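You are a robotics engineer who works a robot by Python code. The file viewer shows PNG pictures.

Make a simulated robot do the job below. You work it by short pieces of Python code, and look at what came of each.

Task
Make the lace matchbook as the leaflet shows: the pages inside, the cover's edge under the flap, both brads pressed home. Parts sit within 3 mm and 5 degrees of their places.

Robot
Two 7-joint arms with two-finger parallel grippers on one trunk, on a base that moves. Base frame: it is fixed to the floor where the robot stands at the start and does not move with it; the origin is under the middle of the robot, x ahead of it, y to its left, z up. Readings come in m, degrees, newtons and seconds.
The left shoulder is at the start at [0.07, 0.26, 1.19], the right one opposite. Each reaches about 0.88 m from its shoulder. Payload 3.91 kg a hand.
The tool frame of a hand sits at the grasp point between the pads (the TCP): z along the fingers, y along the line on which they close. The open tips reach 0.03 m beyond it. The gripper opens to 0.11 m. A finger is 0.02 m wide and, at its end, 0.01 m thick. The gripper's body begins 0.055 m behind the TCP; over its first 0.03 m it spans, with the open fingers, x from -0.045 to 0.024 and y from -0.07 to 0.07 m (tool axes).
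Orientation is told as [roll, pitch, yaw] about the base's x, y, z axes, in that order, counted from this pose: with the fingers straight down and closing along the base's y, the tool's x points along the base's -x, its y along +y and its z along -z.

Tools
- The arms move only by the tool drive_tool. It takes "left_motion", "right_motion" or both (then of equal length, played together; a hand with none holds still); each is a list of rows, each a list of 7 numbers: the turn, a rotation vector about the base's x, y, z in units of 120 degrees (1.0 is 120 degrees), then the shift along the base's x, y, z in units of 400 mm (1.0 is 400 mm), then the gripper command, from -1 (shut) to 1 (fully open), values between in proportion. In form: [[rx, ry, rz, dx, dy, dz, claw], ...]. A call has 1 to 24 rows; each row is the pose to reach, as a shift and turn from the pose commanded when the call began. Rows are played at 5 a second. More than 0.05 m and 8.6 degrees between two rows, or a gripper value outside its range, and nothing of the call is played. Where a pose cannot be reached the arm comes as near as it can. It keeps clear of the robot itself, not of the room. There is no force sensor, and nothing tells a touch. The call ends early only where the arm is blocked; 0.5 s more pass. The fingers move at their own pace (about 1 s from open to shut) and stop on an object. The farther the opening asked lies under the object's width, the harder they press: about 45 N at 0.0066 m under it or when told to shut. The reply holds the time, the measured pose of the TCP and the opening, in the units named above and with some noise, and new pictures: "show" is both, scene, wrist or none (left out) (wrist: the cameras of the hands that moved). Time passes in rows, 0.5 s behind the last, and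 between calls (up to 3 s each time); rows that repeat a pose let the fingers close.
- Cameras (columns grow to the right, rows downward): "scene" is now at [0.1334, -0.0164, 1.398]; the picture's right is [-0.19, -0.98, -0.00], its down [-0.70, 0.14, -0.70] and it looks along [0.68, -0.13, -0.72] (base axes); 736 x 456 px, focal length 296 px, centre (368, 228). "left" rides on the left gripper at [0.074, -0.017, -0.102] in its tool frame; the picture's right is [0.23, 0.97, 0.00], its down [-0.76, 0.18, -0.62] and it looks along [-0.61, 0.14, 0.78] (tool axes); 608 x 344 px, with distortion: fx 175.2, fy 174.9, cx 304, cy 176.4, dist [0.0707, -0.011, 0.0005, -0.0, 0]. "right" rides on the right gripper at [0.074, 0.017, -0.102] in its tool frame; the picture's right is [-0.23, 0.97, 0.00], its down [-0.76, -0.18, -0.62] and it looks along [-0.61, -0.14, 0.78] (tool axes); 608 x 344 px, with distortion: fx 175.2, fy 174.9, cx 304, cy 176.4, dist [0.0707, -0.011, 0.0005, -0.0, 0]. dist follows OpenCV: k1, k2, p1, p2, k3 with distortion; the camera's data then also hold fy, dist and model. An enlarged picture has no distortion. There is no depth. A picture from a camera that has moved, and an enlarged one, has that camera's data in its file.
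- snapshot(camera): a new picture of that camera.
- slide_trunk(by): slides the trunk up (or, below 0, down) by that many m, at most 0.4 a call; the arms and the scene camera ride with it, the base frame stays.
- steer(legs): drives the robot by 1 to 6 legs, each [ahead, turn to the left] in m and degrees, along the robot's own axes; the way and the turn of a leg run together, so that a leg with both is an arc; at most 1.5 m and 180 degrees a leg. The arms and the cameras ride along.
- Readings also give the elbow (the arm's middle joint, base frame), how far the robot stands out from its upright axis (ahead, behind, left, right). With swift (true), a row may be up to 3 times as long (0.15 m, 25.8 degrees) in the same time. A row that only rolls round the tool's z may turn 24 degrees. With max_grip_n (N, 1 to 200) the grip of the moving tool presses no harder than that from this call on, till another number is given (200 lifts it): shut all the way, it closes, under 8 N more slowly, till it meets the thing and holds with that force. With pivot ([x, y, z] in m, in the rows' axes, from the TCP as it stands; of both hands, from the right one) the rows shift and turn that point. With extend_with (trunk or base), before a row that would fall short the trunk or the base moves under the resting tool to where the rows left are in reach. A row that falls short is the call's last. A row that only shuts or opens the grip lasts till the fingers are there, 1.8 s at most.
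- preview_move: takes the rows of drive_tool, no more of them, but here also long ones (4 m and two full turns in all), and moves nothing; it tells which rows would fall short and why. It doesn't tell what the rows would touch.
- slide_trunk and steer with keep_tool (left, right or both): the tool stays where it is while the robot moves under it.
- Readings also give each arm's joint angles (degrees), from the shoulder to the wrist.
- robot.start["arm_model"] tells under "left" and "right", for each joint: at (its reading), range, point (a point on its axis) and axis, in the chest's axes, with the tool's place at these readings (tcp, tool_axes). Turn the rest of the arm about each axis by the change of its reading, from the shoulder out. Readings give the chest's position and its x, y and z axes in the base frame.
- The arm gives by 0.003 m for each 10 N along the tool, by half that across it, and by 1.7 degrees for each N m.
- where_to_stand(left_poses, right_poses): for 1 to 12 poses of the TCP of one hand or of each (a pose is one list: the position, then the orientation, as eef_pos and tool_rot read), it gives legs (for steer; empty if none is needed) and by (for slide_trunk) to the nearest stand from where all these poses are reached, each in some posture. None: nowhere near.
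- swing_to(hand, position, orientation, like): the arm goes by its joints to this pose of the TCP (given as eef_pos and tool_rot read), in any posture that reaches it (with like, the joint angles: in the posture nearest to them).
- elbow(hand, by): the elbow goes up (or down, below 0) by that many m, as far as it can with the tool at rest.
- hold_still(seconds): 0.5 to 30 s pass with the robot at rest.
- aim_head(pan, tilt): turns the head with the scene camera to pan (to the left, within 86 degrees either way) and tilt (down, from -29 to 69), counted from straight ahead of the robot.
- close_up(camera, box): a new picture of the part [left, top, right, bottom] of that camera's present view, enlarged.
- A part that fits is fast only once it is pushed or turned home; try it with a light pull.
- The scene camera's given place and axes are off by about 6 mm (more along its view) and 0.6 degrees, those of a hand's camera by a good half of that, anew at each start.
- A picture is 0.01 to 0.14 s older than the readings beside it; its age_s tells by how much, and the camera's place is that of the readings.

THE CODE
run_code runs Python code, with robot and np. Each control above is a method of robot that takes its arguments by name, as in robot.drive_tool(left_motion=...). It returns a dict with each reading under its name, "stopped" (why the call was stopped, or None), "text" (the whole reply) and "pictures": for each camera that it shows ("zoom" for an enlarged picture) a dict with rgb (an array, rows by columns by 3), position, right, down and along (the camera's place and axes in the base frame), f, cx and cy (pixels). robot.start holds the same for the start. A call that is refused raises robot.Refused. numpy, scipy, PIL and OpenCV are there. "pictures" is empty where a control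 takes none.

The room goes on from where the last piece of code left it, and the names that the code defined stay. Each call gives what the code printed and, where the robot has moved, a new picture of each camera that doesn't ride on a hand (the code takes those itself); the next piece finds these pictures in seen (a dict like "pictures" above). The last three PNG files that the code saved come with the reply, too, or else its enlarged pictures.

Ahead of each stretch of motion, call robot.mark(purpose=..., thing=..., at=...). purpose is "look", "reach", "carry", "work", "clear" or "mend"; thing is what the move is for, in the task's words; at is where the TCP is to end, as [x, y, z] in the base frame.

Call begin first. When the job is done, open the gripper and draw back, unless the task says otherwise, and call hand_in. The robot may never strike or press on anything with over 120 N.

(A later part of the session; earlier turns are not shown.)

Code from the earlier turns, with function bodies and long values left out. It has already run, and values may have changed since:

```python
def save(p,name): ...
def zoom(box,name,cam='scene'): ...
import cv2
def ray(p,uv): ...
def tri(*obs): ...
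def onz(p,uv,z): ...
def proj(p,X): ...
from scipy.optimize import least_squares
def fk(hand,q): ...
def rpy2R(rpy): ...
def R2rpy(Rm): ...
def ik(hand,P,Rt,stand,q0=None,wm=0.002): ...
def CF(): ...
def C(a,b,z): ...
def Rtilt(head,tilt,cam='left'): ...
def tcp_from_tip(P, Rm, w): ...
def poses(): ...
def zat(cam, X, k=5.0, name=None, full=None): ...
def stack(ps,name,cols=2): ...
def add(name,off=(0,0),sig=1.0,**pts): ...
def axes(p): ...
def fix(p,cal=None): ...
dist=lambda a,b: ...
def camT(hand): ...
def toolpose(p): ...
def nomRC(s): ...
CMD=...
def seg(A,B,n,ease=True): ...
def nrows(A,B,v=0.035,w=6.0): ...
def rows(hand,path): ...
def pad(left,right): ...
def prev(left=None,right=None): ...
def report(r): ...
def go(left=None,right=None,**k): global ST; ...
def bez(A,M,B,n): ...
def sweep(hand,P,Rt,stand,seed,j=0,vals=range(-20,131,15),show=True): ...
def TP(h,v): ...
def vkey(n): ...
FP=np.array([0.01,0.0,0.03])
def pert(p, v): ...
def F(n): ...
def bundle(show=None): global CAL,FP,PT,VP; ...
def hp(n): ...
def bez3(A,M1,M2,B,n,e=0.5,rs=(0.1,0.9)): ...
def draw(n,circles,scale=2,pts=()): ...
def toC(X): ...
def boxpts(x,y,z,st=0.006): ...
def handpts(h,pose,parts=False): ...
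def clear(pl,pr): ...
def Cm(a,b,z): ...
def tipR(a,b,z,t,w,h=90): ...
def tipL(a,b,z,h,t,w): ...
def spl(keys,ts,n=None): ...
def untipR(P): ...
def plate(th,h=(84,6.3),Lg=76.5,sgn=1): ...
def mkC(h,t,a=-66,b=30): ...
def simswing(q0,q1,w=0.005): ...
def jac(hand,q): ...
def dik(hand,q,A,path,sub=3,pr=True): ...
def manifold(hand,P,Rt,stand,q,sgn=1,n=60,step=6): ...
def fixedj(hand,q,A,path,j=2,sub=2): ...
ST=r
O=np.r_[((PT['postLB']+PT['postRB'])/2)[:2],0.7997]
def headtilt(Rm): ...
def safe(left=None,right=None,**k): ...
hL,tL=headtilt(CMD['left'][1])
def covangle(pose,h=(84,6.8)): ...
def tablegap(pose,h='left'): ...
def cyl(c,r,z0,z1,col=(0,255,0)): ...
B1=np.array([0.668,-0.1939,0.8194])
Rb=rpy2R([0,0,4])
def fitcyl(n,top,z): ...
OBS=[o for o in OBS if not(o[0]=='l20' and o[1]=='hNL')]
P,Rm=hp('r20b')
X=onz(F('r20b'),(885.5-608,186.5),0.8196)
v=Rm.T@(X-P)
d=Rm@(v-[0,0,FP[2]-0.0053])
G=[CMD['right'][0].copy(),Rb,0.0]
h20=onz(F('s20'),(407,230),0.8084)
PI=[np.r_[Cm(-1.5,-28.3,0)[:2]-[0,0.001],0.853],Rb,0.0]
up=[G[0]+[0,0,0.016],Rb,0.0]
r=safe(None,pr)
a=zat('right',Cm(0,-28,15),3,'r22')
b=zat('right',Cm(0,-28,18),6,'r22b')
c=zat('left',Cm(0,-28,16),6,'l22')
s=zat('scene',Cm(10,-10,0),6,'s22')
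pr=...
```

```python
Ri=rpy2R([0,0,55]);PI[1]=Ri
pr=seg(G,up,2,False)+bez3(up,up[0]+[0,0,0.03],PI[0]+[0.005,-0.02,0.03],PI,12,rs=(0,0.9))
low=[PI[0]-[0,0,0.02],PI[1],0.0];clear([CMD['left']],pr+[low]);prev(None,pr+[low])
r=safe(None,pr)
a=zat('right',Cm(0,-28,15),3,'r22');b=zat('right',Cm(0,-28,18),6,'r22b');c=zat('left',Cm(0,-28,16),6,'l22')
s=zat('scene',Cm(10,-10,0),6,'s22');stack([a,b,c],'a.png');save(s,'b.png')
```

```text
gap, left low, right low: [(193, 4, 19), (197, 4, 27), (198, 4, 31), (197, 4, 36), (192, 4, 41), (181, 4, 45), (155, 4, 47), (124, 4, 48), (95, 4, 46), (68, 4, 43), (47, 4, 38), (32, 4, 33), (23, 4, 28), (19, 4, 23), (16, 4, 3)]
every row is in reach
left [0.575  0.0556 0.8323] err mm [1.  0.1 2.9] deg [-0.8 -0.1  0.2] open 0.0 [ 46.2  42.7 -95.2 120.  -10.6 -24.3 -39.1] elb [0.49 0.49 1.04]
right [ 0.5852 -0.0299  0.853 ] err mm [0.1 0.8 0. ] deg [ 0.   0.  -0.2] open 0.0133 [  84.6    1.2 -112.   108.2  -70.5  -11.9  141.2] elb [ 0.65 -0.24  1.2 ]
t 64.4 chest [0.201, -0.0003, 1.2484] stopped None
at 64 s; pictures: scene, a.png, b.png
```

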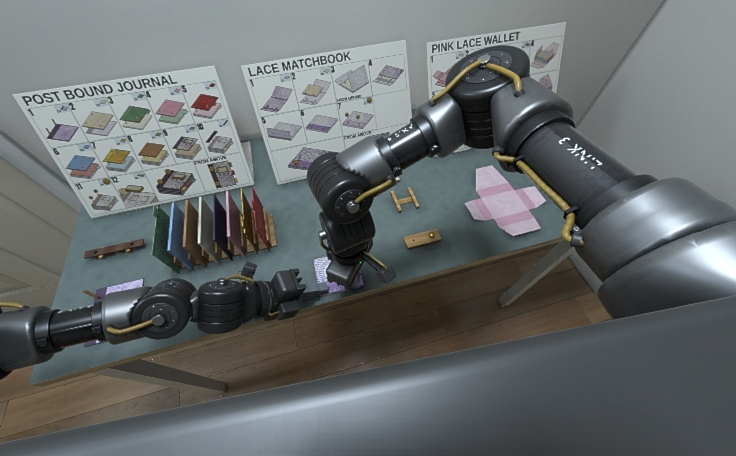

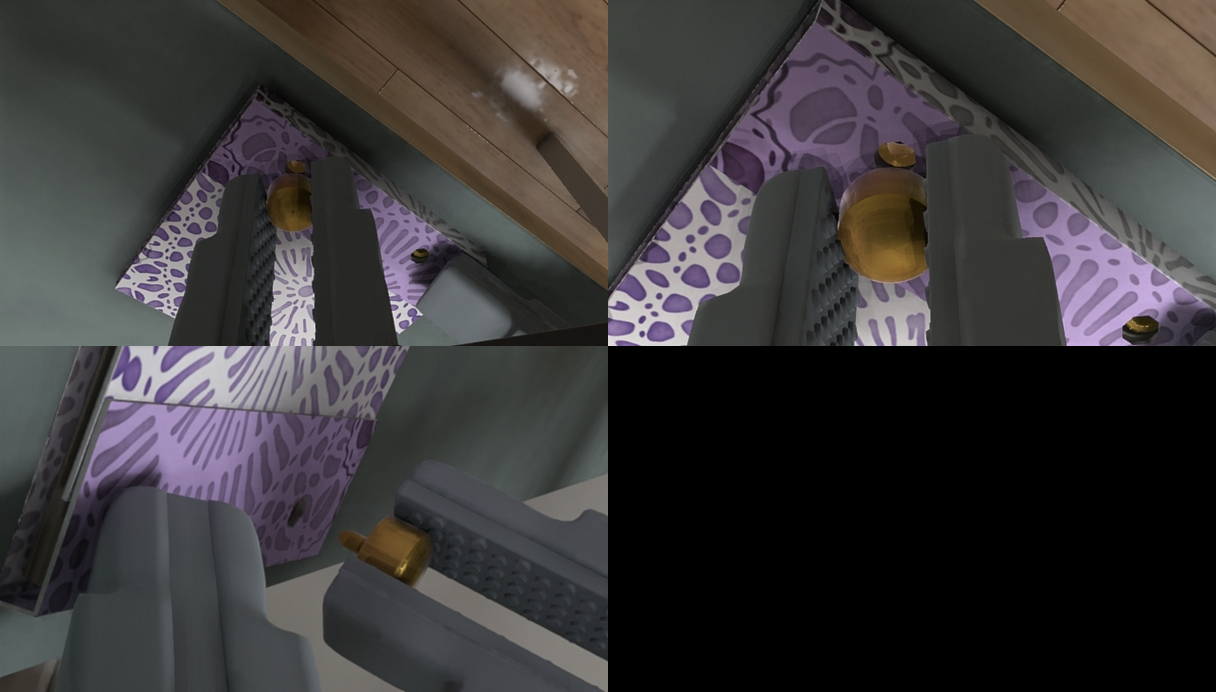

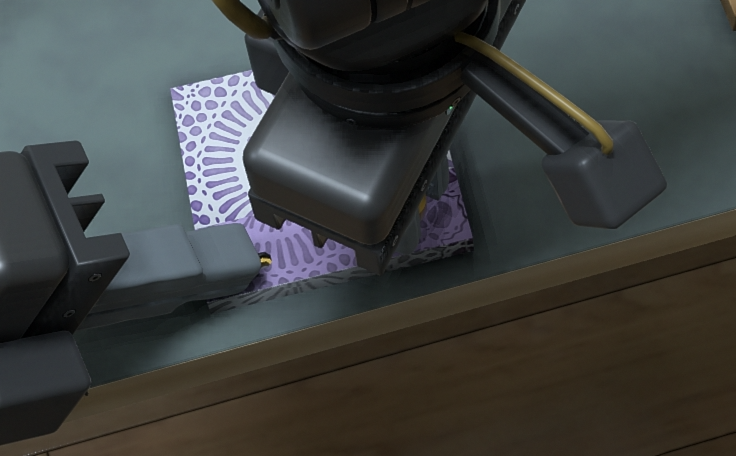

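```python
def crop(n,c,half=(60,45),k=6,marks=(),circles=(),gain=1.5):
    p=F(n);x0,y0=int(c[0]-half[0]),int(c[1]-half[1]);im=np.pad(p['rgb'],((100,100),(100,100),(0,0)))[y0+100:y0+100+2*half[1],x0+100:x0+100+2*half[0]]
    im=cv2.resize(np.clip(im*gain,0,255).astype(np.uint8),None,fx=k,fy=k,interpolation=cv2.INTER_CUBIC)
    T=lambda uv:(np.array(uv)-[x0,y0]+0.5)*k-0.5
    for x in range(-(-x0//10)*10,x0+2*half[0],10):
        u=int(T([x,0])[0]);cv2.line(im,(u,0),(u,8),(255,255,0),1)
        if x%20==0: cv2.putText(im,str(x),(u-12,20),0,0.4,(255,255,0),1)
    for y in range(-(-y0//10)*10,y0+2*half[1],10):
        v=int(T([0,y])[1]);cv2.line(im,(0,v),(8,v),(255,255,0),1)
        if y%20==0: cv2.putText(im,str(y),(10,v+4),0,0.4,(255,255,0),1)
    for cc,rad,col in circles:
        uv=np.array([T(proj(p,cc+rad*np.array([np.cos(t),np.sin(t),0]))) for t in np.linspace(0,2*np.pi,50)]);cv2.polylines(im,[np.round(uv*16).astype(np.int32)],True,col,1,cv2.LINE_AA,4)
    for X in marks: cv2.drawMarker(im,tuple(np.round(T(proj(p,X))).astype(int).tolist()),(255,0,0),cv2.MARKER_CROSS,11,1)
    return im
hR,e=tri((F('r22b'),(895-608,156)),(F('l22'),(296,513-346)));print('hole',toC(hR),e)
oc,e=tri((F('r22b'),(816-608,24)),(F('l22'),(319,555-346)));print('outer crease',toC(oc),e)
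print('inner crease',toC(onz(F('r22b'),(822-608,1),0.8005)),toC(onz(F('r22'),(259,86),0.8005)))
top,e=tri((F('r22b'),(885-608,238)),(F('l22'),(411,559-346)));print('head top',toC(top),e)
stack([crop('r22b',(285,195),(70,95),4),crop('l22',(360,195),(85,55),4),crop('r22b',(287,157),(35,25),10),crop('r22b',(532,325),(35,20),10)],'a.png')
```

```text
hole [ -0.5 -27.6   8.3] [0.2, 0.2]
outer crease [-11.1 -50.1   9.3] [0.3, 0.3]
inner crease [-11.2 -50.1   0.8] [-12.  -50.4   0.8]
head top [  1.3 -28.3  31.8] [0.4, 0.4]
at 64 s; pictures: a.png
```

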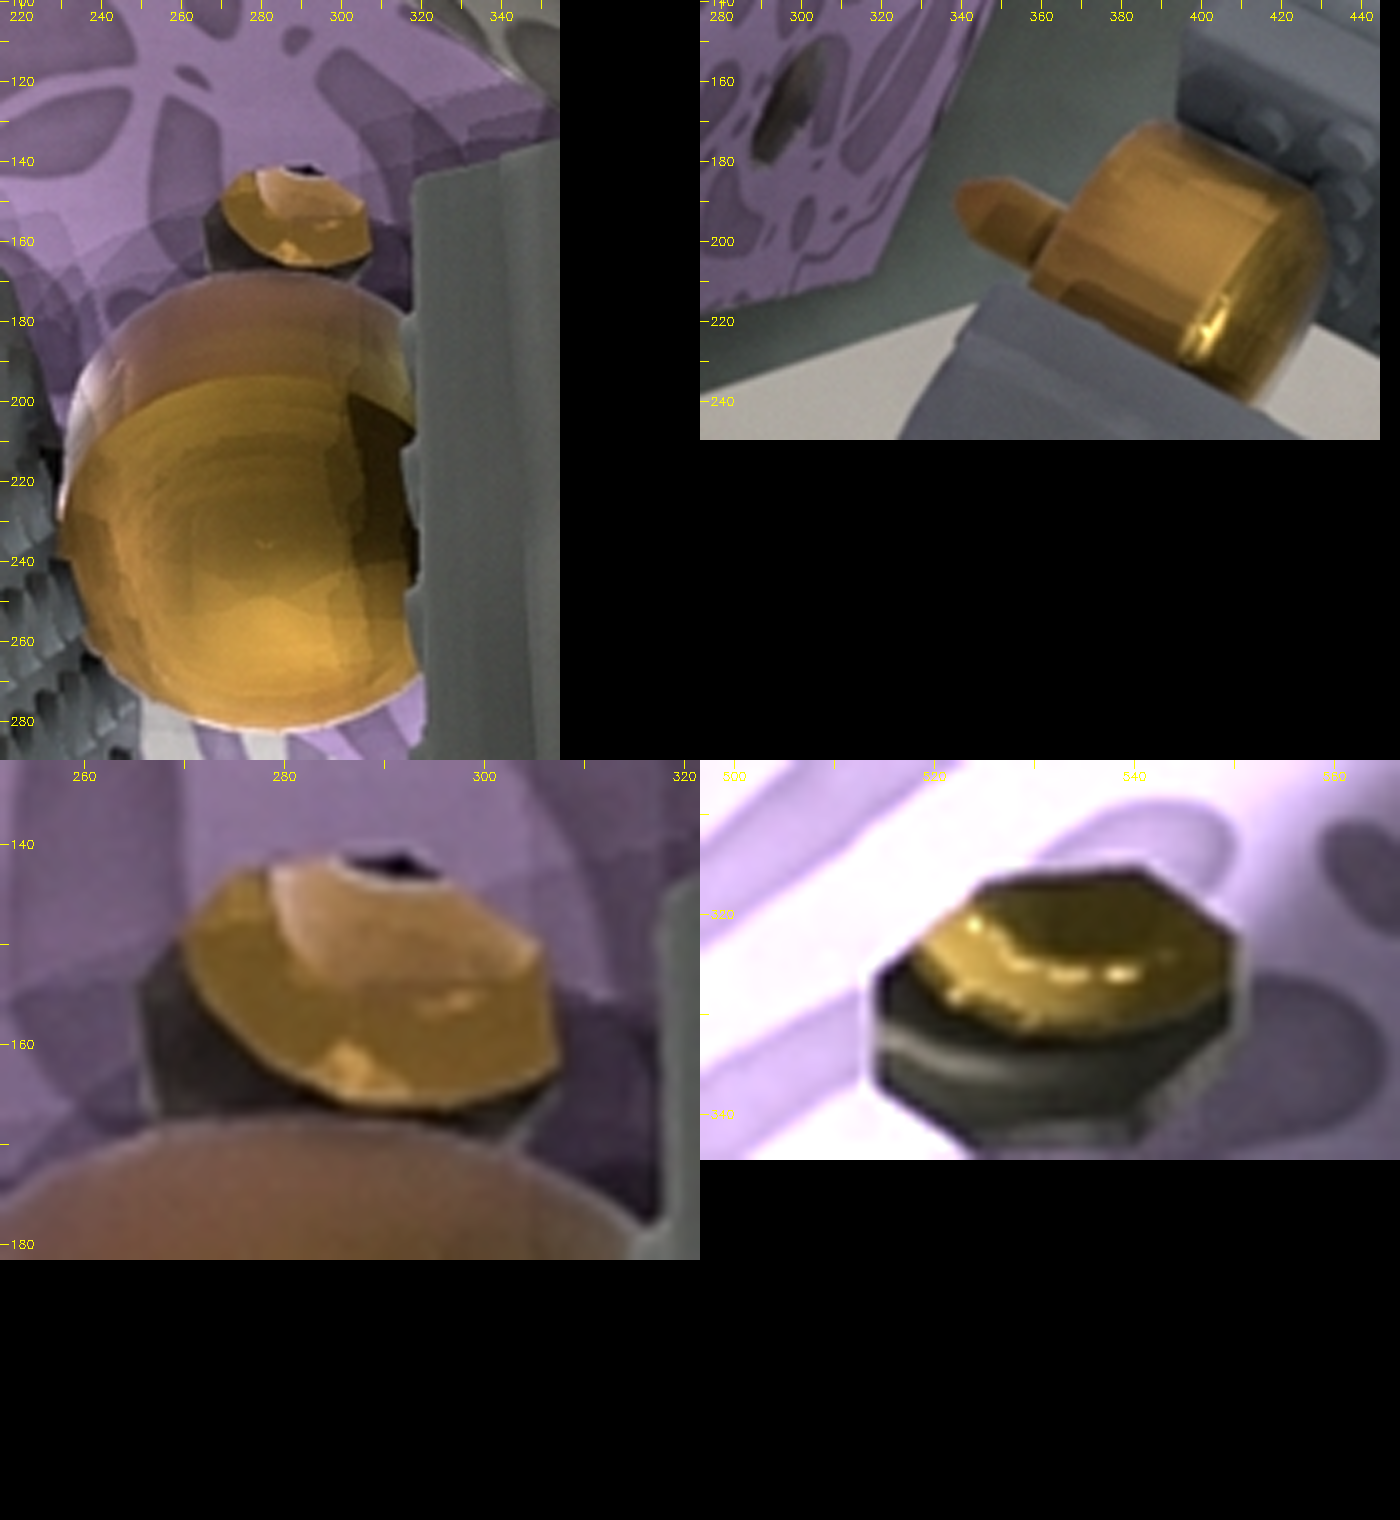

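```python
hR,e=tri((F('r22b'),(286.5,158.5)),(F('l22'),(296,166)));print('hole',toC(hR),e)
post=onz(F('r22b'),(294,142.5),hR[2]-0.0028);print('post',toC(post))
top,e=tri((F('r22b'),(279.5,237.5)),(F('l22'),(410,219)));print('top',toC(top),e)
o,d=ray(F('l22'),(339,190));s=(top[:2]-o[:2])@d[:2]/(d[:2]@d[:2]);tip=o+s*d;print('tip',toC(tip))
def brad(top,H=0.0085): return [(top,0.0075,(255,0,0)),(top-[0,0,H],0.0075,(0,255,0)),(top-[0,0,H+0.004],0.0019,(0,255,255))]
cs=brad(top)+[(hR,0.0031,(0,255,0)),(post,0.0042,(0,128,255)),(post,0.0022,(0,128,255))]
stack([crop('r22b',(285,205),(70,90),4,circles=cs),crop('l22',(360,205),(85,65),4,circles=cs,marks=[np.r_[top[:2],tip[2]]])],'a.png')
P,Rm=hp('r22b');print('in tool',Rm.T@(top-P),'tips z',toC(P+Rm@[0,0,FP[2]]))
```

```text
hole [ -0.2 -27.4   8.3] [0.3, 0.3]
post [ -1.7 -27.3   5.5]
top [  0.5 -28.2  32.3] [0.1, 0.1]
tip [ -0.8 -27.9  17.8]
in tool [-0.0006 -0.0007  0.0235] tips z [ -0.5 -28.2  26.9]
at 64 s; pictures: a.png
```

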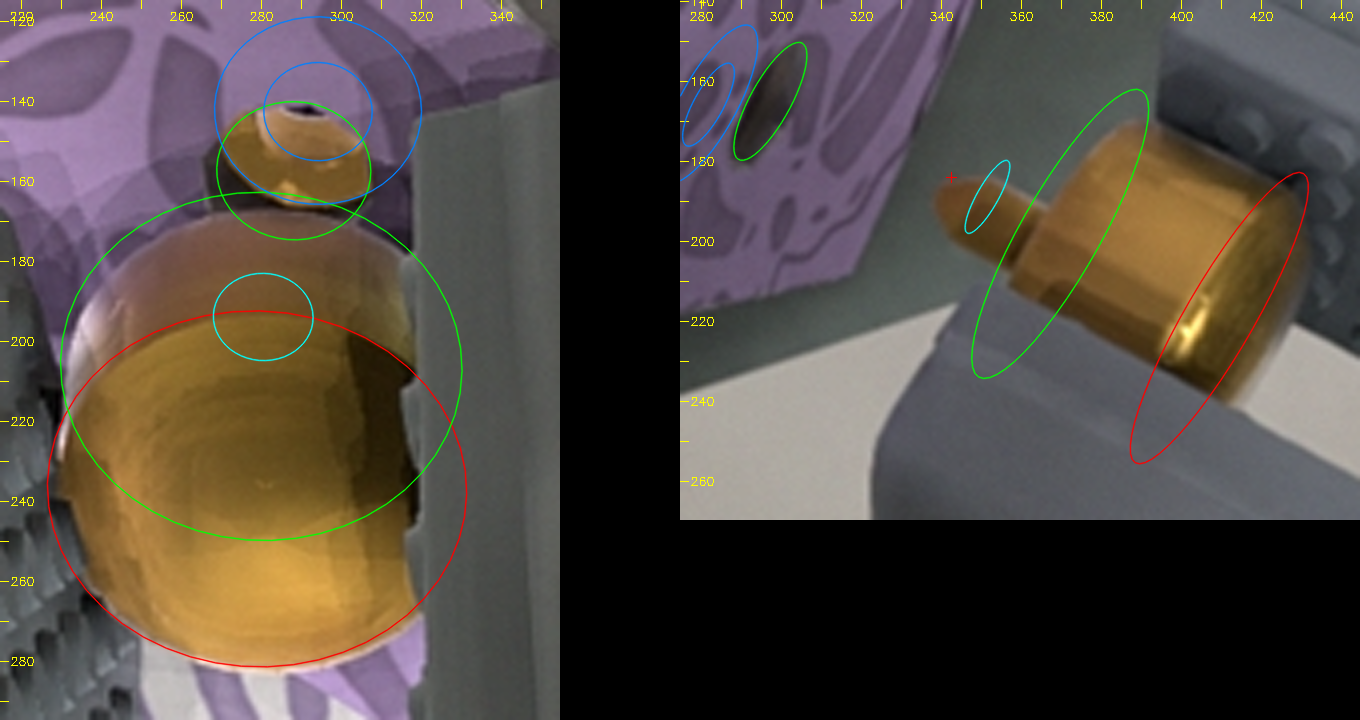

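```python
robot.mark(purpose='carry',thing='brad',at=(CMD['right'][0]+[-0.0013,0.0006,-0.0165]).tolist())
B=[CMD['right'][0]+CF()@np.array([-0.0013,0.0007,-0.0085]),Ri,0.0]
r=safe(None,seg(CMD['right'],B,3))
b=zat('right',Cm(0,-28,14),6,'r23b');c=zat('left',Cm(0,-28,12),6,'l23')
d=CF()@np.array([-0.0013,0.0007,-0.0085]);top2=top+d+CF()@np.array([-0.0006,0.0001,0])
cs=brad(top2,0.0077)+[(hR,0.0031,(0,255,0)),(post,0.0022,(0,128,255))]
stack([crop('r23b',proj(F('r23b'),top2-[0,0,0.005]),(70,80),4,circles=cs),crop('l23',proj(F('l23'),top2-[0,0,0.011]),(70,55),6,circles=cs,marks=[top2-[0,0,0.0145]])],'a.png')
```

```text
left [0.5749 0.0557 0.8323] err mm [0.9 0.2 2.9] deg [-0.8 -0.1  0.2] open 0.0 [ 46.2  42.8 -95.2 120.  -10.6 -24.3 -39.1] elb [0.49 0.49 1.04]
right [ 0.5843 -0.0323  0.8449] err mm [ 0.6 -2.2  0.4] deg [-0.1 -0.1 -0.4] open 0.0133 [  83.6    1.1 -112.6  107.5  -70.1  -12.9  140.7] elb [ 0.64 -0.24  1.19]
t 65.3 chest [0.201, -0.0003, 1.2484] stopped None
at 65 s; pictures: scene, a.png
```

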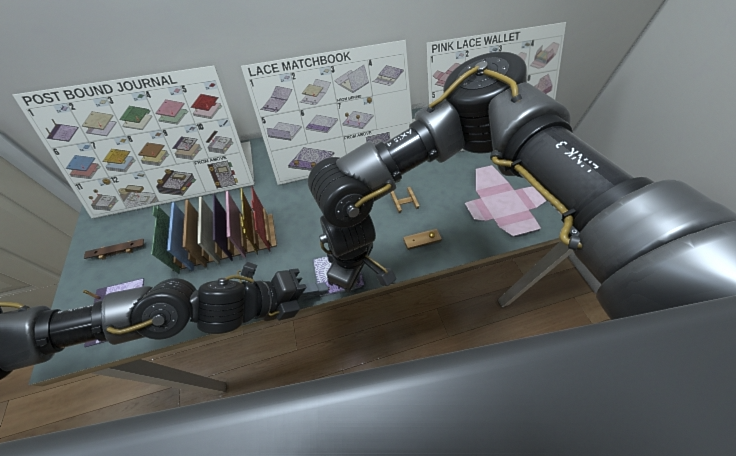

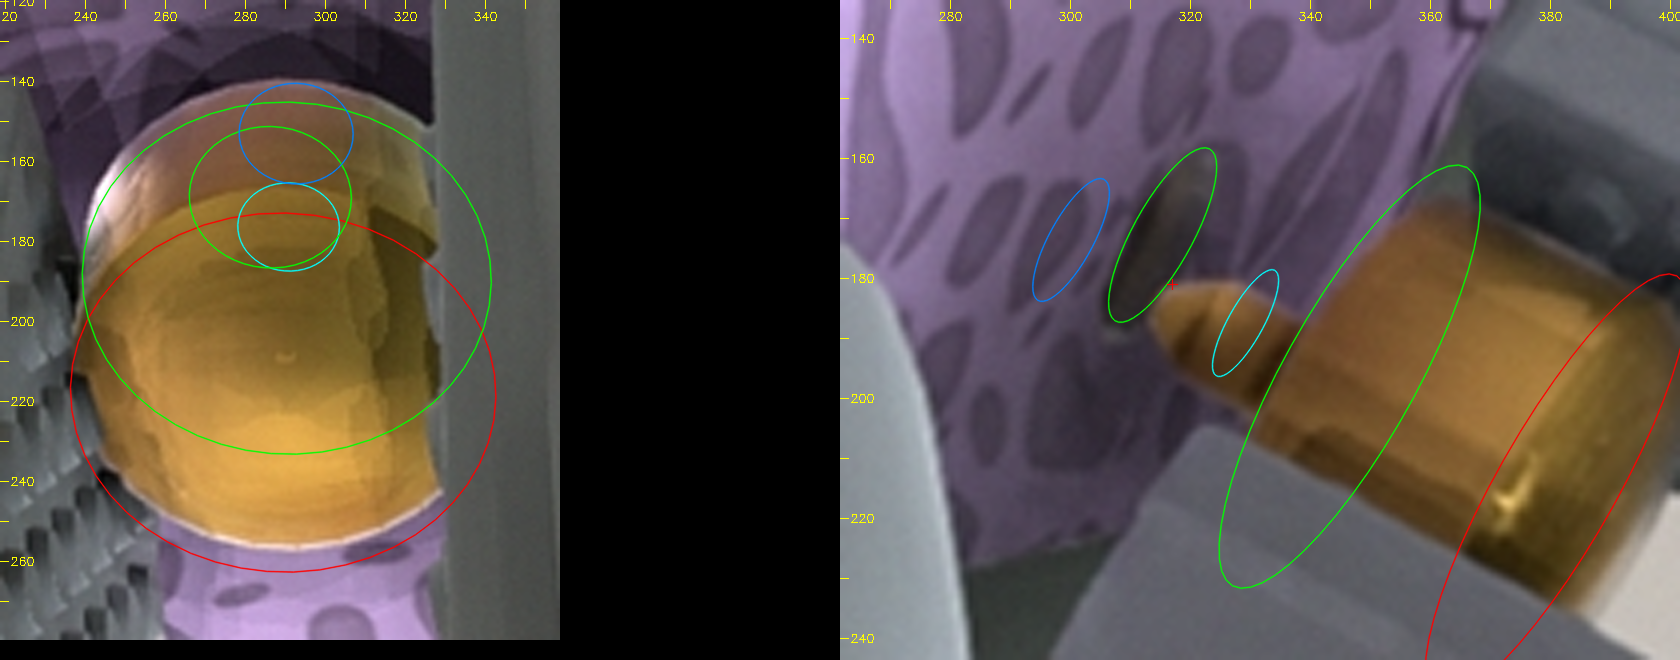

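```python
def rect(p,z,box=(-20,40,-60,60),res=0.1):
    aa=np.arange(box[0],box[1],res);bb=np.arange(box[2],box[3],res);A,Bq=np.meshgrid(aa,bb,indexing='ij')
    X=O+np.stack([A,Bq,np.full_like(A,z)],-1)/1000@CF().T;d=X-p['position'];zz=d@p['along']
    u=(p['cx']+p['f']*(d@p['right'])/zz).astype(np.float32);v=(p['cy']+p['f']*(d@p['down'])/zz).astype(np.float32)
    return cv2.remap(p['rgb'],u,v,cv2.INTER_CUBIC)
def campos(n0,n1,z=8.3,box=(-10,18,-50,50),show=False):
    # shift of camera n1 (card frame, mm) that makes it agree with n0 on the flap plane
    def hpass(im):
        g=im.astype(np.float32);g=np.log(g[...,1]+8);return cv2.GaussianBlur(g,(0,0),1.5)-cv2.GaussianBlur(g,(0,0),10)
    def mask(im):
        f=cv2.GaussianBlur(im.astype(np.float32),(0,0),1.5);m=((f[...,2]>f[...,1]*1.07)&(f[...,0]>f[...,1]*1.04)&(f[...,1]>15)).astype(np.uint8);return cv2.erode(m,np.ones((15,15),np.uint8))>0
    i0=rect(F(n0),z,box,0.15);g0=hpass(i0);m0=mask(i0);p1=F(n1);m=m0&mask(rect(p1,z,box,0.15))
    def f(x):
        q=dict(p1);q['position']=p1['position']+CF()@x/1000;return (hpass(rect(q,z,box,0.15))-g0)[m][::3]
    best=min(([dx,dy,0] for dx in np.arange(-2,2.1,0.5) for dy in np.arange(-2,2.1,0.5)),key=lambda x:(f(np.array(x))**2).sum())
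    s=least_squares(lambda x:f(x-10),np.array(best)+10.,diff_step=0.01,loss='soft_l1',f_scale=0.03);return s.x-10,m.sum(),np.sqrt((s.fun**2).mean())/g0[m].std()
a=zat('right',Cm(0,-28,14),3,'r23')
for n0,n1 in (('r22b','r23b'),('r22','r23')):
    sh=campos(n0,n1);P0,R0_=hp(n0);P1,R1=hp(n1);v=R0_.T@(top+CF()@np.array([-0.0006,0.0001,0])-P0)
    print(sh,'brad top now',toC(P1+R1@v)+sh[0],'hole',toC(hR),'post',toC(post))
```

```text
(array([ 0.326 , -0.6121,  0.9416]), np.int64(27394), np.float32(0.475199)) brad top now [ -1.874  -28.4121  23.5416] hole [ -0.2 -27.4   8.3] post [ -1.7 -27.3   5.5]
(array([ 0.3973, -0.6072,  0.8506]), np.int64(39456), np.float32(0.31907648)) brad top now [ -1.8027 -28.4072  23.4506] hole [ -0.2 -27.4   8.3] post [ -1.7 -27.3   5.5]
at 65 s; pictures: 369_zoom.png
```

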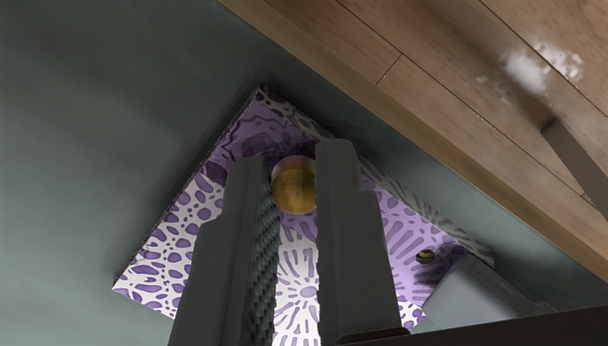

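```python
c0=CMD['right'][0].copy();dl=CF()@np.array([0.00065,0.001,0])
robot.mark(purpose='work',thing='brad',at=(c0+dl-[0,0,0.008]).tolist())
r=safe(None,[[c0+dl+[0,0,-z/1000],Ri,0.0] for z in (0.3,2,4,6,7.8)])
b=zat('right',Cm(0,-28,14),6,'r24b');c=zat('left',Cm(0,-28,12),6,'l24');a=zat('right',Cm(0,-28,14),3,'r24')
topF=np.r_[post[:2],hR[2]+0.0077];cs=brad(topF,0.0077)[:2]
stack([a,c,crop('l24',proj(F('l24'),topF-[0,0,0.005]),(70,55),5,circles=cs)],'a.png')
sh=campos('r22','r24');P1,R1=hp('r24');print(sh,toC(P1+R1@v)+sh[0])
```

```text
left [0.5734 0.0561 0.8334] err mm [-0.6  0.6  4. ] deg [-0.7 -0.1  0.1] open 0.0 [ 46.2  42.8 -95.2 120.  -10.7 -24.3 -39. ] elb [0.49 0.49 1.04]
right [ 0.5834 -0.0293  0.8389] err mm [-0.9 -0.3  2.2] deg [-0.2 -0.1 -0.4] open 0.0133 [  82.8    0.6 -113.1  106.4  -69.9  -13.4  140.2] elb [ 0.64 -0.24  1.19]
t 66.7 chest [0.2009, -0.0009, 1.25] stopped None
(array([1.5677, 0.167 , 1.1405]), np.int64(32359), np.float32(0.3102942)) [ -1.0323 -27.333   16.8405]
at 67 s; pictures: scene, a.png
```

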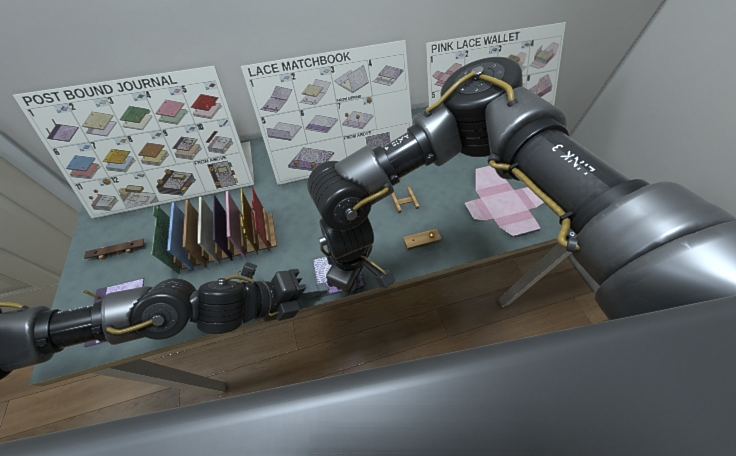

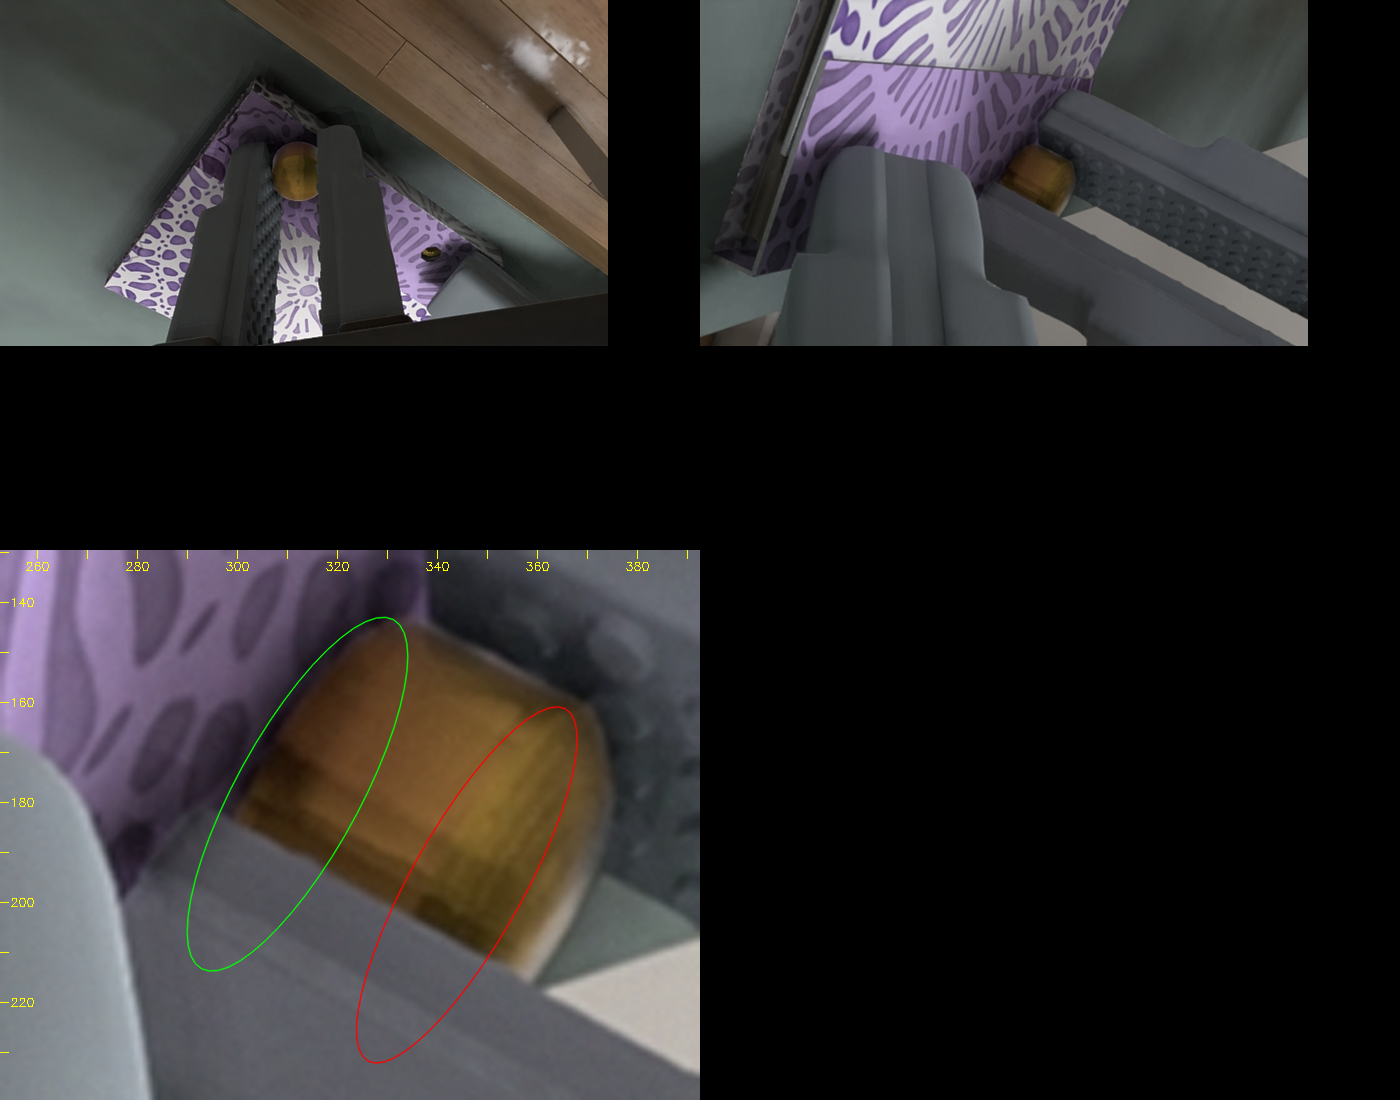

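```python
c1=CMD['right'][0].copy()
r=safe(None,[[c1+[0,0,-z/1000],Ri,0.0] for z in (2.5,5,7.5)])
b=zat('right',Cm(0,-28,14),6,'r25b');c=zat('left',Cm(0,-28,12),6,'l25');a=zat('right',Cm(0,-28,14),3,'r25')
stack([a,c,crop('l25',proj(F('l25'),topF-[0,0,0.005]),(70,55),5,circles=cs),b],'a.png')
sh=campos('r22','r25');P1,R1=hp('r25');print(sh,toC(P1+R1@v)+sh[0])
```

```text
left [0.5732 0.0561 0.8333] err mm [-0.8  0.6  3.9] deg [-0.7 -0.2  0.2] open 0.0 [ 46.2  42.8 -95.2 119.8 -10.7 -24.3 -39.1] elb [0.49 0.49 1.04]
right [ 0.5841 -0.0288  0.8382] err mm [-0.2  0.2  9. ] deg [-0.1 -0.2 -0.4] open 0.0133 [  82.6    0.7 -113.1  106.2  -69.8  -13.6  139.8] elb [ 0.65 -0.24  1.19]
t 67.6 chest [0.1992, -0.001, 1.2503] stopped None
(array([ 0.7997, -0.3136,  1.0137]), np.int64(36075), np.float32(0.3478901)) [ -0.8003 -27.3136  16.2137]
at 68 s; pictures: scene, a.png
```

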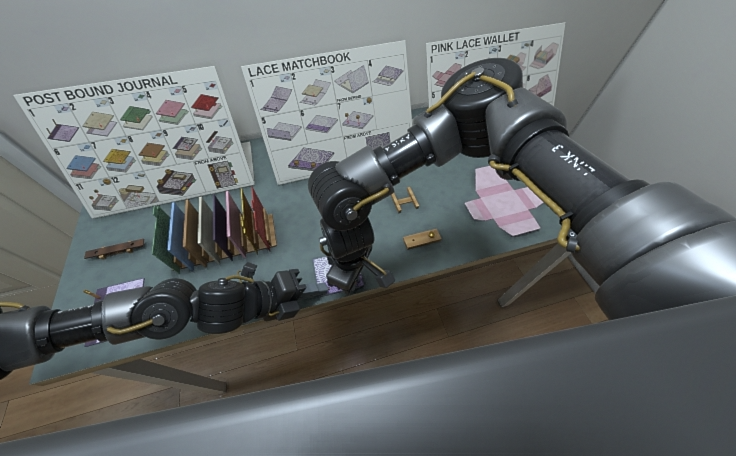

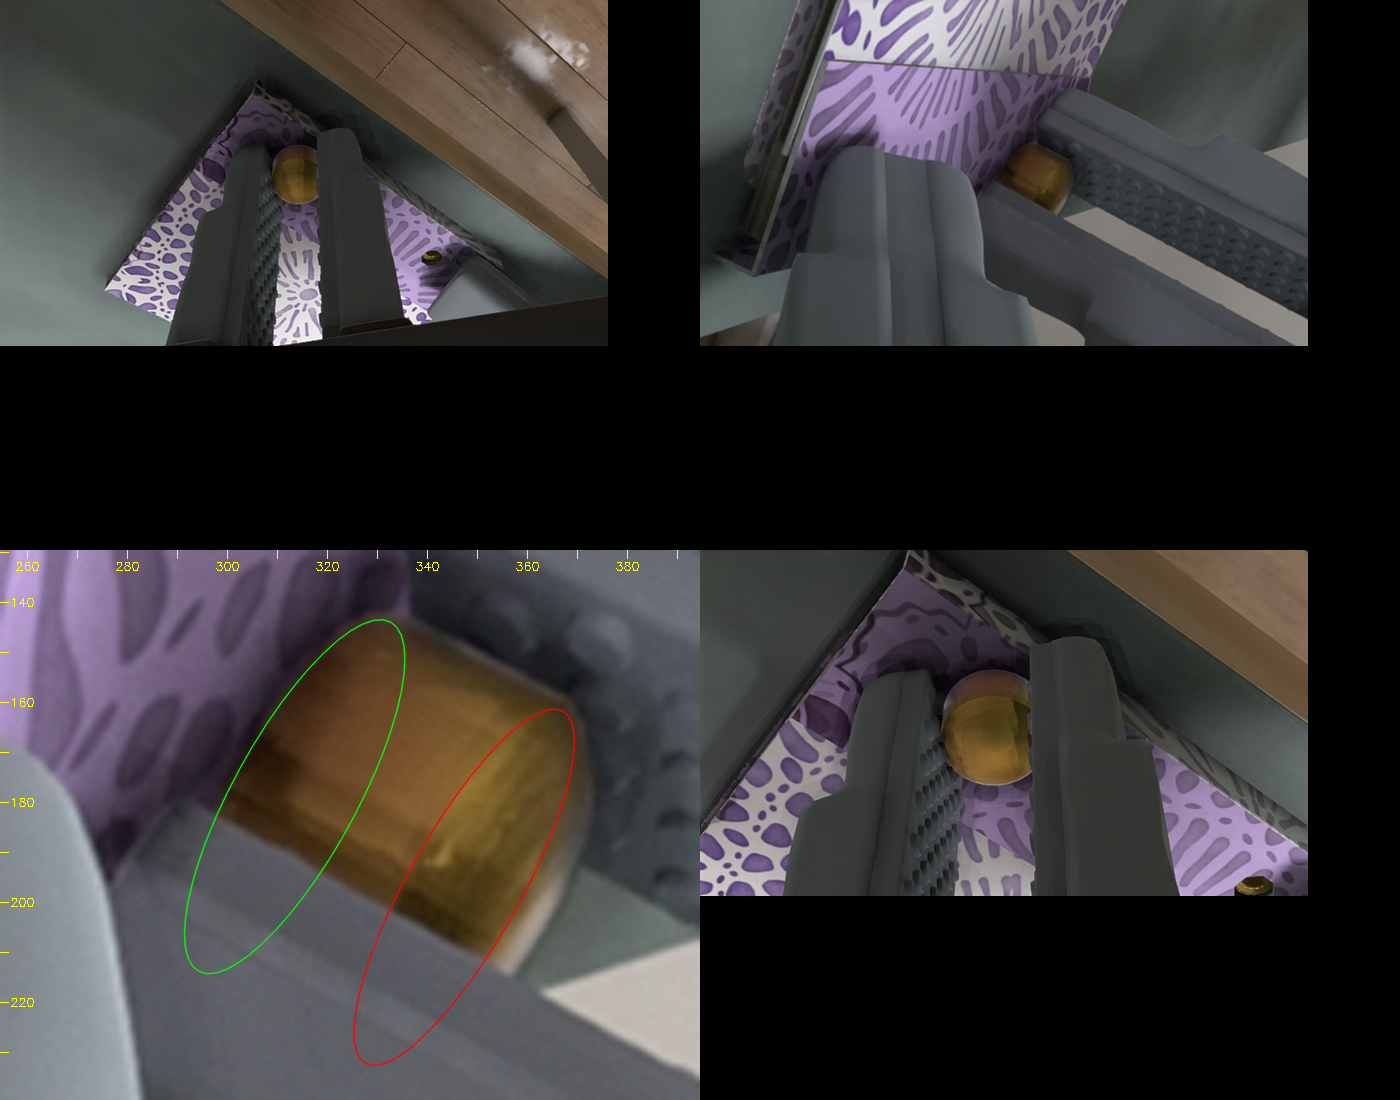

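```python
r=safe(None,[[c1+[0,0,z/1000],Ri,0.0] for z in (-3,1,3.8)])
b=zat('right',Cm(0,-28,14),6,'r26b');c=zat('left',Cm(0,-28,12),6,'l26');a=zat('right',Cm(0,-28,14),3,'r26')
stack([a,c,crop('l26',proj(F('l26'),topF-[0,0,0.005]),(70,55),5,circles=cs),b],'a.png')
sh=campos('r22','r26');P1,R1=hp('r26');print(sh,toC(P1+R1@v),toC(P1+R1@v)+sh[0])
```

```text
left [0.5737 0.0556 0.833 ] err mm [-0.3  0.1  3.6] deg [-0.7 -0.1  0.1] open 0.0 [ 46.4  42.8 -95.2 120.2 -10.9 -24.3 -38.8] elb [0.49 0.49 1.04]
right [ 0.5847 -0.0288  0.8413] err mm [0.4 0.2 0.8] deg [-0.3 -0.  -0.4] open 0.0133 [  82.9    0.8 -112.7  106.8  -70.3  -13.3  140.5] elb [ 0.65 -0.24  1.19]
t 68.7 chest [0.2011, -0.001, 1.2493] stopped None
(array([ 1.9882, -1.0789,  0.1091]), np.int64(30893), np.float32(0.7113979)) [ -3.5 -26.7  18.5] [ -1.5118 -27.7789  18.6091]
at 69 s; pictures: scene, a.png
```

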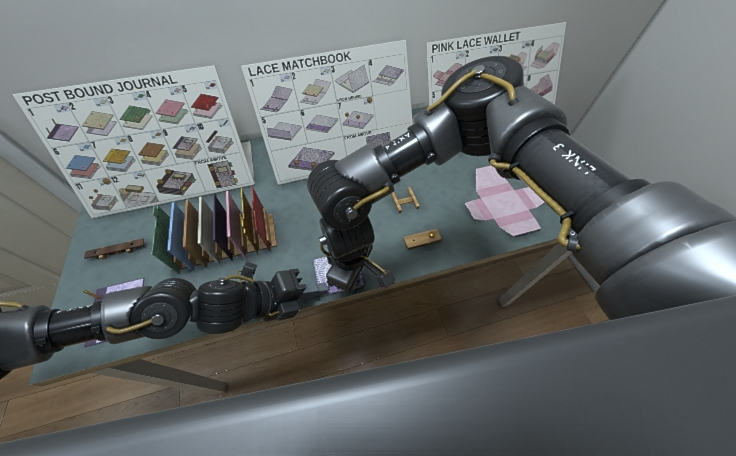

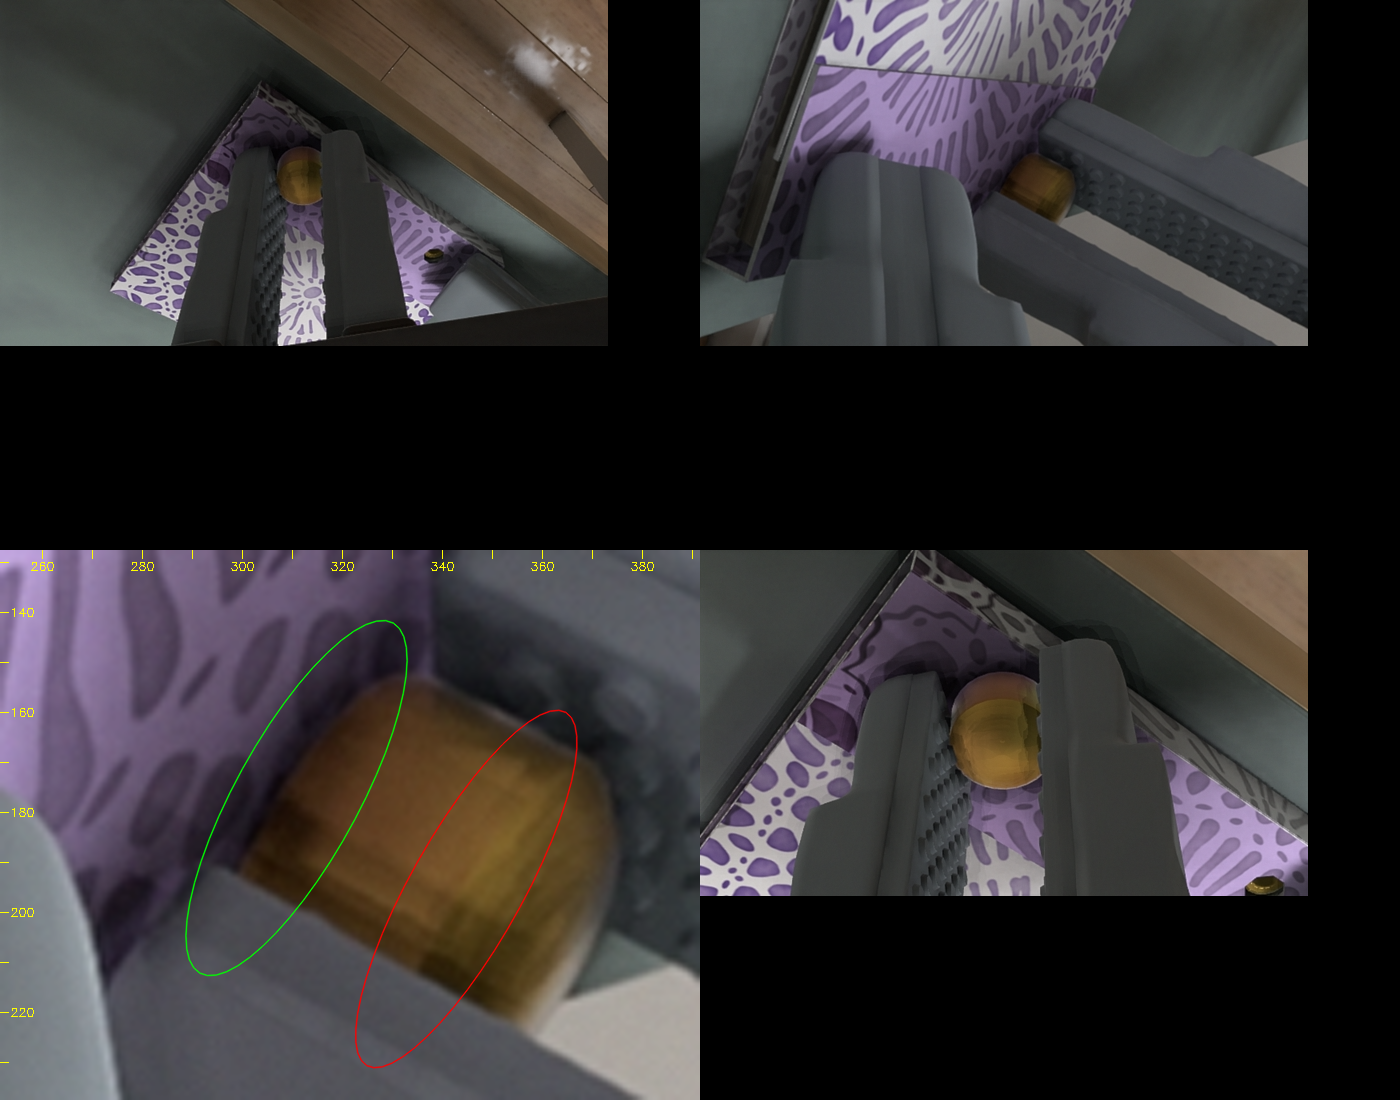

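```python
robot.mark(purpose='clear',thing='brad',at=(c1+[0,0,0.02]).tolist())
r=safe(None,[[c1+[0,0,0.0003],Ri,0.0],[c1+[0,0,0.0003],Ri,0.028]])
assert r['right_opening']>0.024
B2=np.array([0.6727,-0.2417,0.8196])
robot.mark(purpose='reach',thing='brad',at=(B2+[0,0,0.023]).tolist())
PB=[B2+[0,-0.0012,0.010+0.029-0.002],Ri,0.030]
up=[CMD['right'][0]+[0,0,0.014],Ri,0.028]
pr=seg(CMD['right'],up,2,False)+bez3(up,up[0]+[0,-0.005,0.03],PB[0]+[-0.005,0.02,0.035],PB,11)
pl=[list(CMD['left'])]*2+[tipL(*k,hL,53,0) for k in spl([[-2.4,40,2.0],[-3,42,14],[-12,85,28],[-20,120,33]],[0,3,7,11])]
clear(pl,pr)
r=safe(pl,pr)
b=zat('right',B2+[0,0,0.002],6,'r27b');a=zat('right',B2,3,'r27');c=zat('left',Cm(10,10,8),4,'l27');d=zat('left',Cm(0,10,8),6,'l27b')
s=zat('scene',Cm(20,0,0),6,'s27');stack([a,b,c,d],'a.png');save(s,'b.png')
```

```text
left [0.5737 0.0566 0.8318] err mm [-0.3  1.1  2.4] deg [-0.7 -0.1  0.2] open 0.0 [ 46.3  42.7 -95.2 120.  -10.8 -24.3 -38.9] elb [0.49 0.49 1.04]
right [ 0.5851 -0.03    0.8376] err mm [ 0.8 -1.   0.6] deg [-0.2 -0.3 -0. ] open 0.0283 [  82.7    0.7 -112.9  106.3  -70.1  -13.5  139.5] elb [ 0.65 -0.24  1.19]
t 69.4 chest [0.2008, -0.0011, 1.2495] stopped None
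gap, left low, right low: [(17, 4, 14), (17, 4, 21), (19, 8, 26), (29, 12, 32), (47, 16, 38), (80, 20, 44), (127, 24, 47), (168, 27, 49), (208, 30, 48), (242, 31, 44), (268, 33, 38), (286, 34, 32), (298, 35, 27)]
left [0.5505 0.1324 0.8603] err mm [-0.4 -1.7 -0.1] deg [-0.1  0.1  0.1] open 0.0 [ 47.   56.6 -95.7 128.1 -11.1 -19.1 -40.7] elb [0.44 0.56 1.09]
right [ 0.6736 -0.242   0.8564] err mm [ 0.9  0.9 -0.2] deg [ 0.1  0.1 -0. ] open 0.0295 [  89.1   32.1 -117.3  106.2  -63.5   -8.1  107.3] elb [ 0.61 -0.44  1.23]
t 72.9 chest [0.2017, 0.0, 1.2501] stopped None
at 73 s; pictures: scene, a.png, b.png
```

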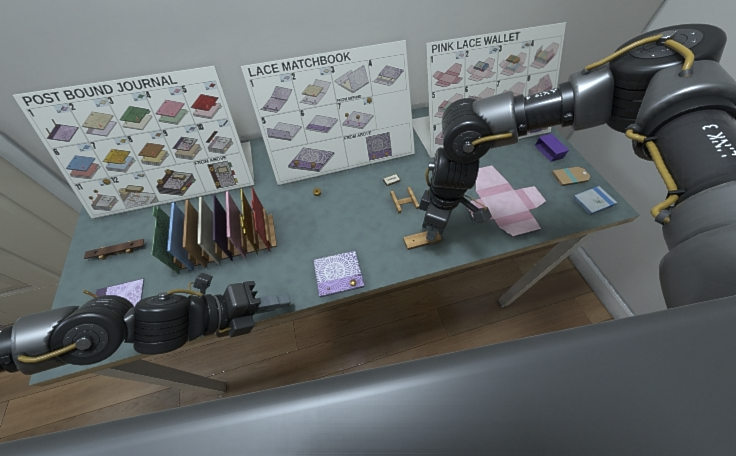

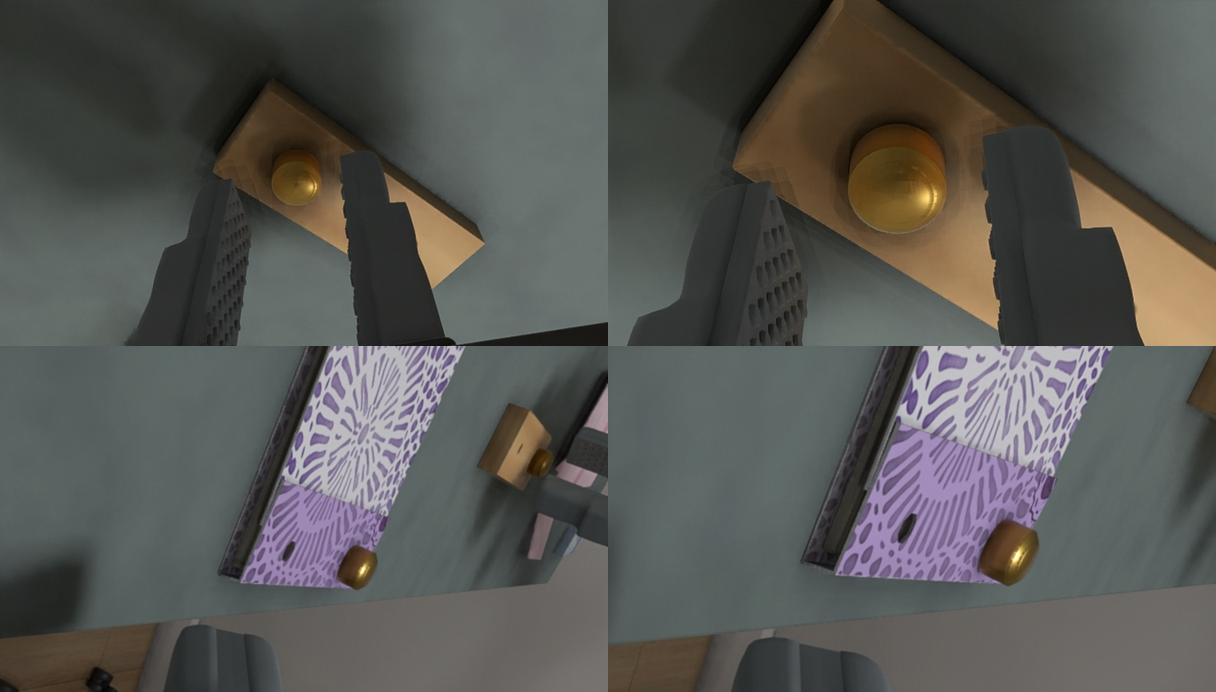

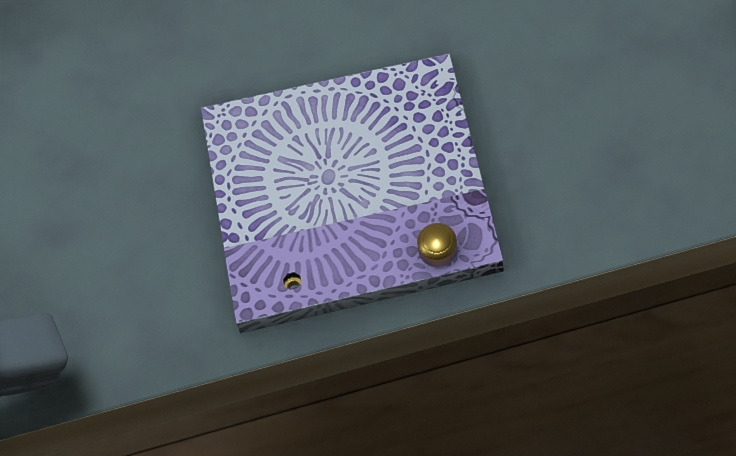

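```python
add('r27',hNR=(270.5,90.5),hFR=(213.5,172),hNL=(484,243));add('r27b',(608,0),hFR=(733,165.5))
bundle(show=['hNL','hNR','hFL','hFR'])
P,Rm=hp('r27b')
X=onz(F('r27b'),(897-608,190),0.8196);v2=Rm.T@(X-P);print(X,v2,'hand',P-CMD['right'][0])
d=Rm@(v2-[0,0,FP[2]-0.0053]);print(d,CMD['right'][0]+d)
G=[CMD['right'][0]+d,Ri,0.025]
r=safe(None,seg(CMD['right'],G,3))
a=zat('right',TP('right',[0,0,0.024]),6,'r28b');c=zat('left',B2,6,'l28');stack([a,c],'a.png')
```

```text
rms 0.6493008536384507 [('s2pg', 'hNL', array([0.7, 3.3])), ('r4pg', 'p4NR', array([ 0.5, -2.5])), ('l4pg', 'p4FR', array([-0.3,  2.4])), ('l11b', 'pgNLB', array([-2.9, -0.3])), ('l11', 'pgFRB', array([-0.1,  2.7]))] fing [ 0.6  0.7  0.3 -1.4 -0.5 -0.1 -0.7  1.3 -0.5 -1.1 -1.6  0.1  0.7 -0.
  0.2 -0.2  0.6 -1.6]
scene [ 2.7  1.9 -2.7] [0.03 0.13 0.14] sd [1.8 1.7 1.3]
left [-4.4 -1.1 -0.2] [ 0.1  -0.28  0.05] sd [0.3 0.5 0.7]
right [ 2.5 -2.2 -4.5] [-0.22  0.33 -0.33] sd [0.3 0.5 0.6]
FP [0.0099 0.0008 0.0289] [0.0001 0.0002 0.0007] view pert rms [0.0003 0.0005 0.0003 0.0006 0.0006 0.0005]
hFL [ 0.6814 -0.1713  0.8112] [0.3 0.3 0.7]
hFR [ 0.6906 -0.2605  0.8117] [0.4 0.4 0.7]
hNL [ 0.65   -0.1742  0.8116] [0.3 0.4 0.7]
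hNR [ 0.6593 -0.2638  0.8116] [0.4 0.4 0.7]
[ 0.6729 -0.2413  0.8196] [-0.0004  0.0007  0.0372] hand [0.0007 0.001  0.0002]
[-0.0004  0.0007 -0.0136] [ 0.6723 -0.2422  0.843 ]
left [0.5507 0.1327 0.8602] err mm [-0.2 -1.4 -0.2] deg [-0.1  0.1  0.1] open 0.0 [ 47.   56.6 -95.7 128.1 -11.1 -19.1 -40.7] elb [0.44 0.56 1.09]
right [ 0.6735 -0.2405  0.843 ] err mm [1.2 1.7 0. ] deg [-0.1  0.1 -0.1] open 0.0253 [  87.5   31.5 -117.4  104.8  -62.6   -9.   106.5] elb [ 0.61 -0.43  1.22]
t 74.3 chest [0.2019, 0.0003, 1.2501] stopped None
at 74 s; pictures: scene, a.png
```

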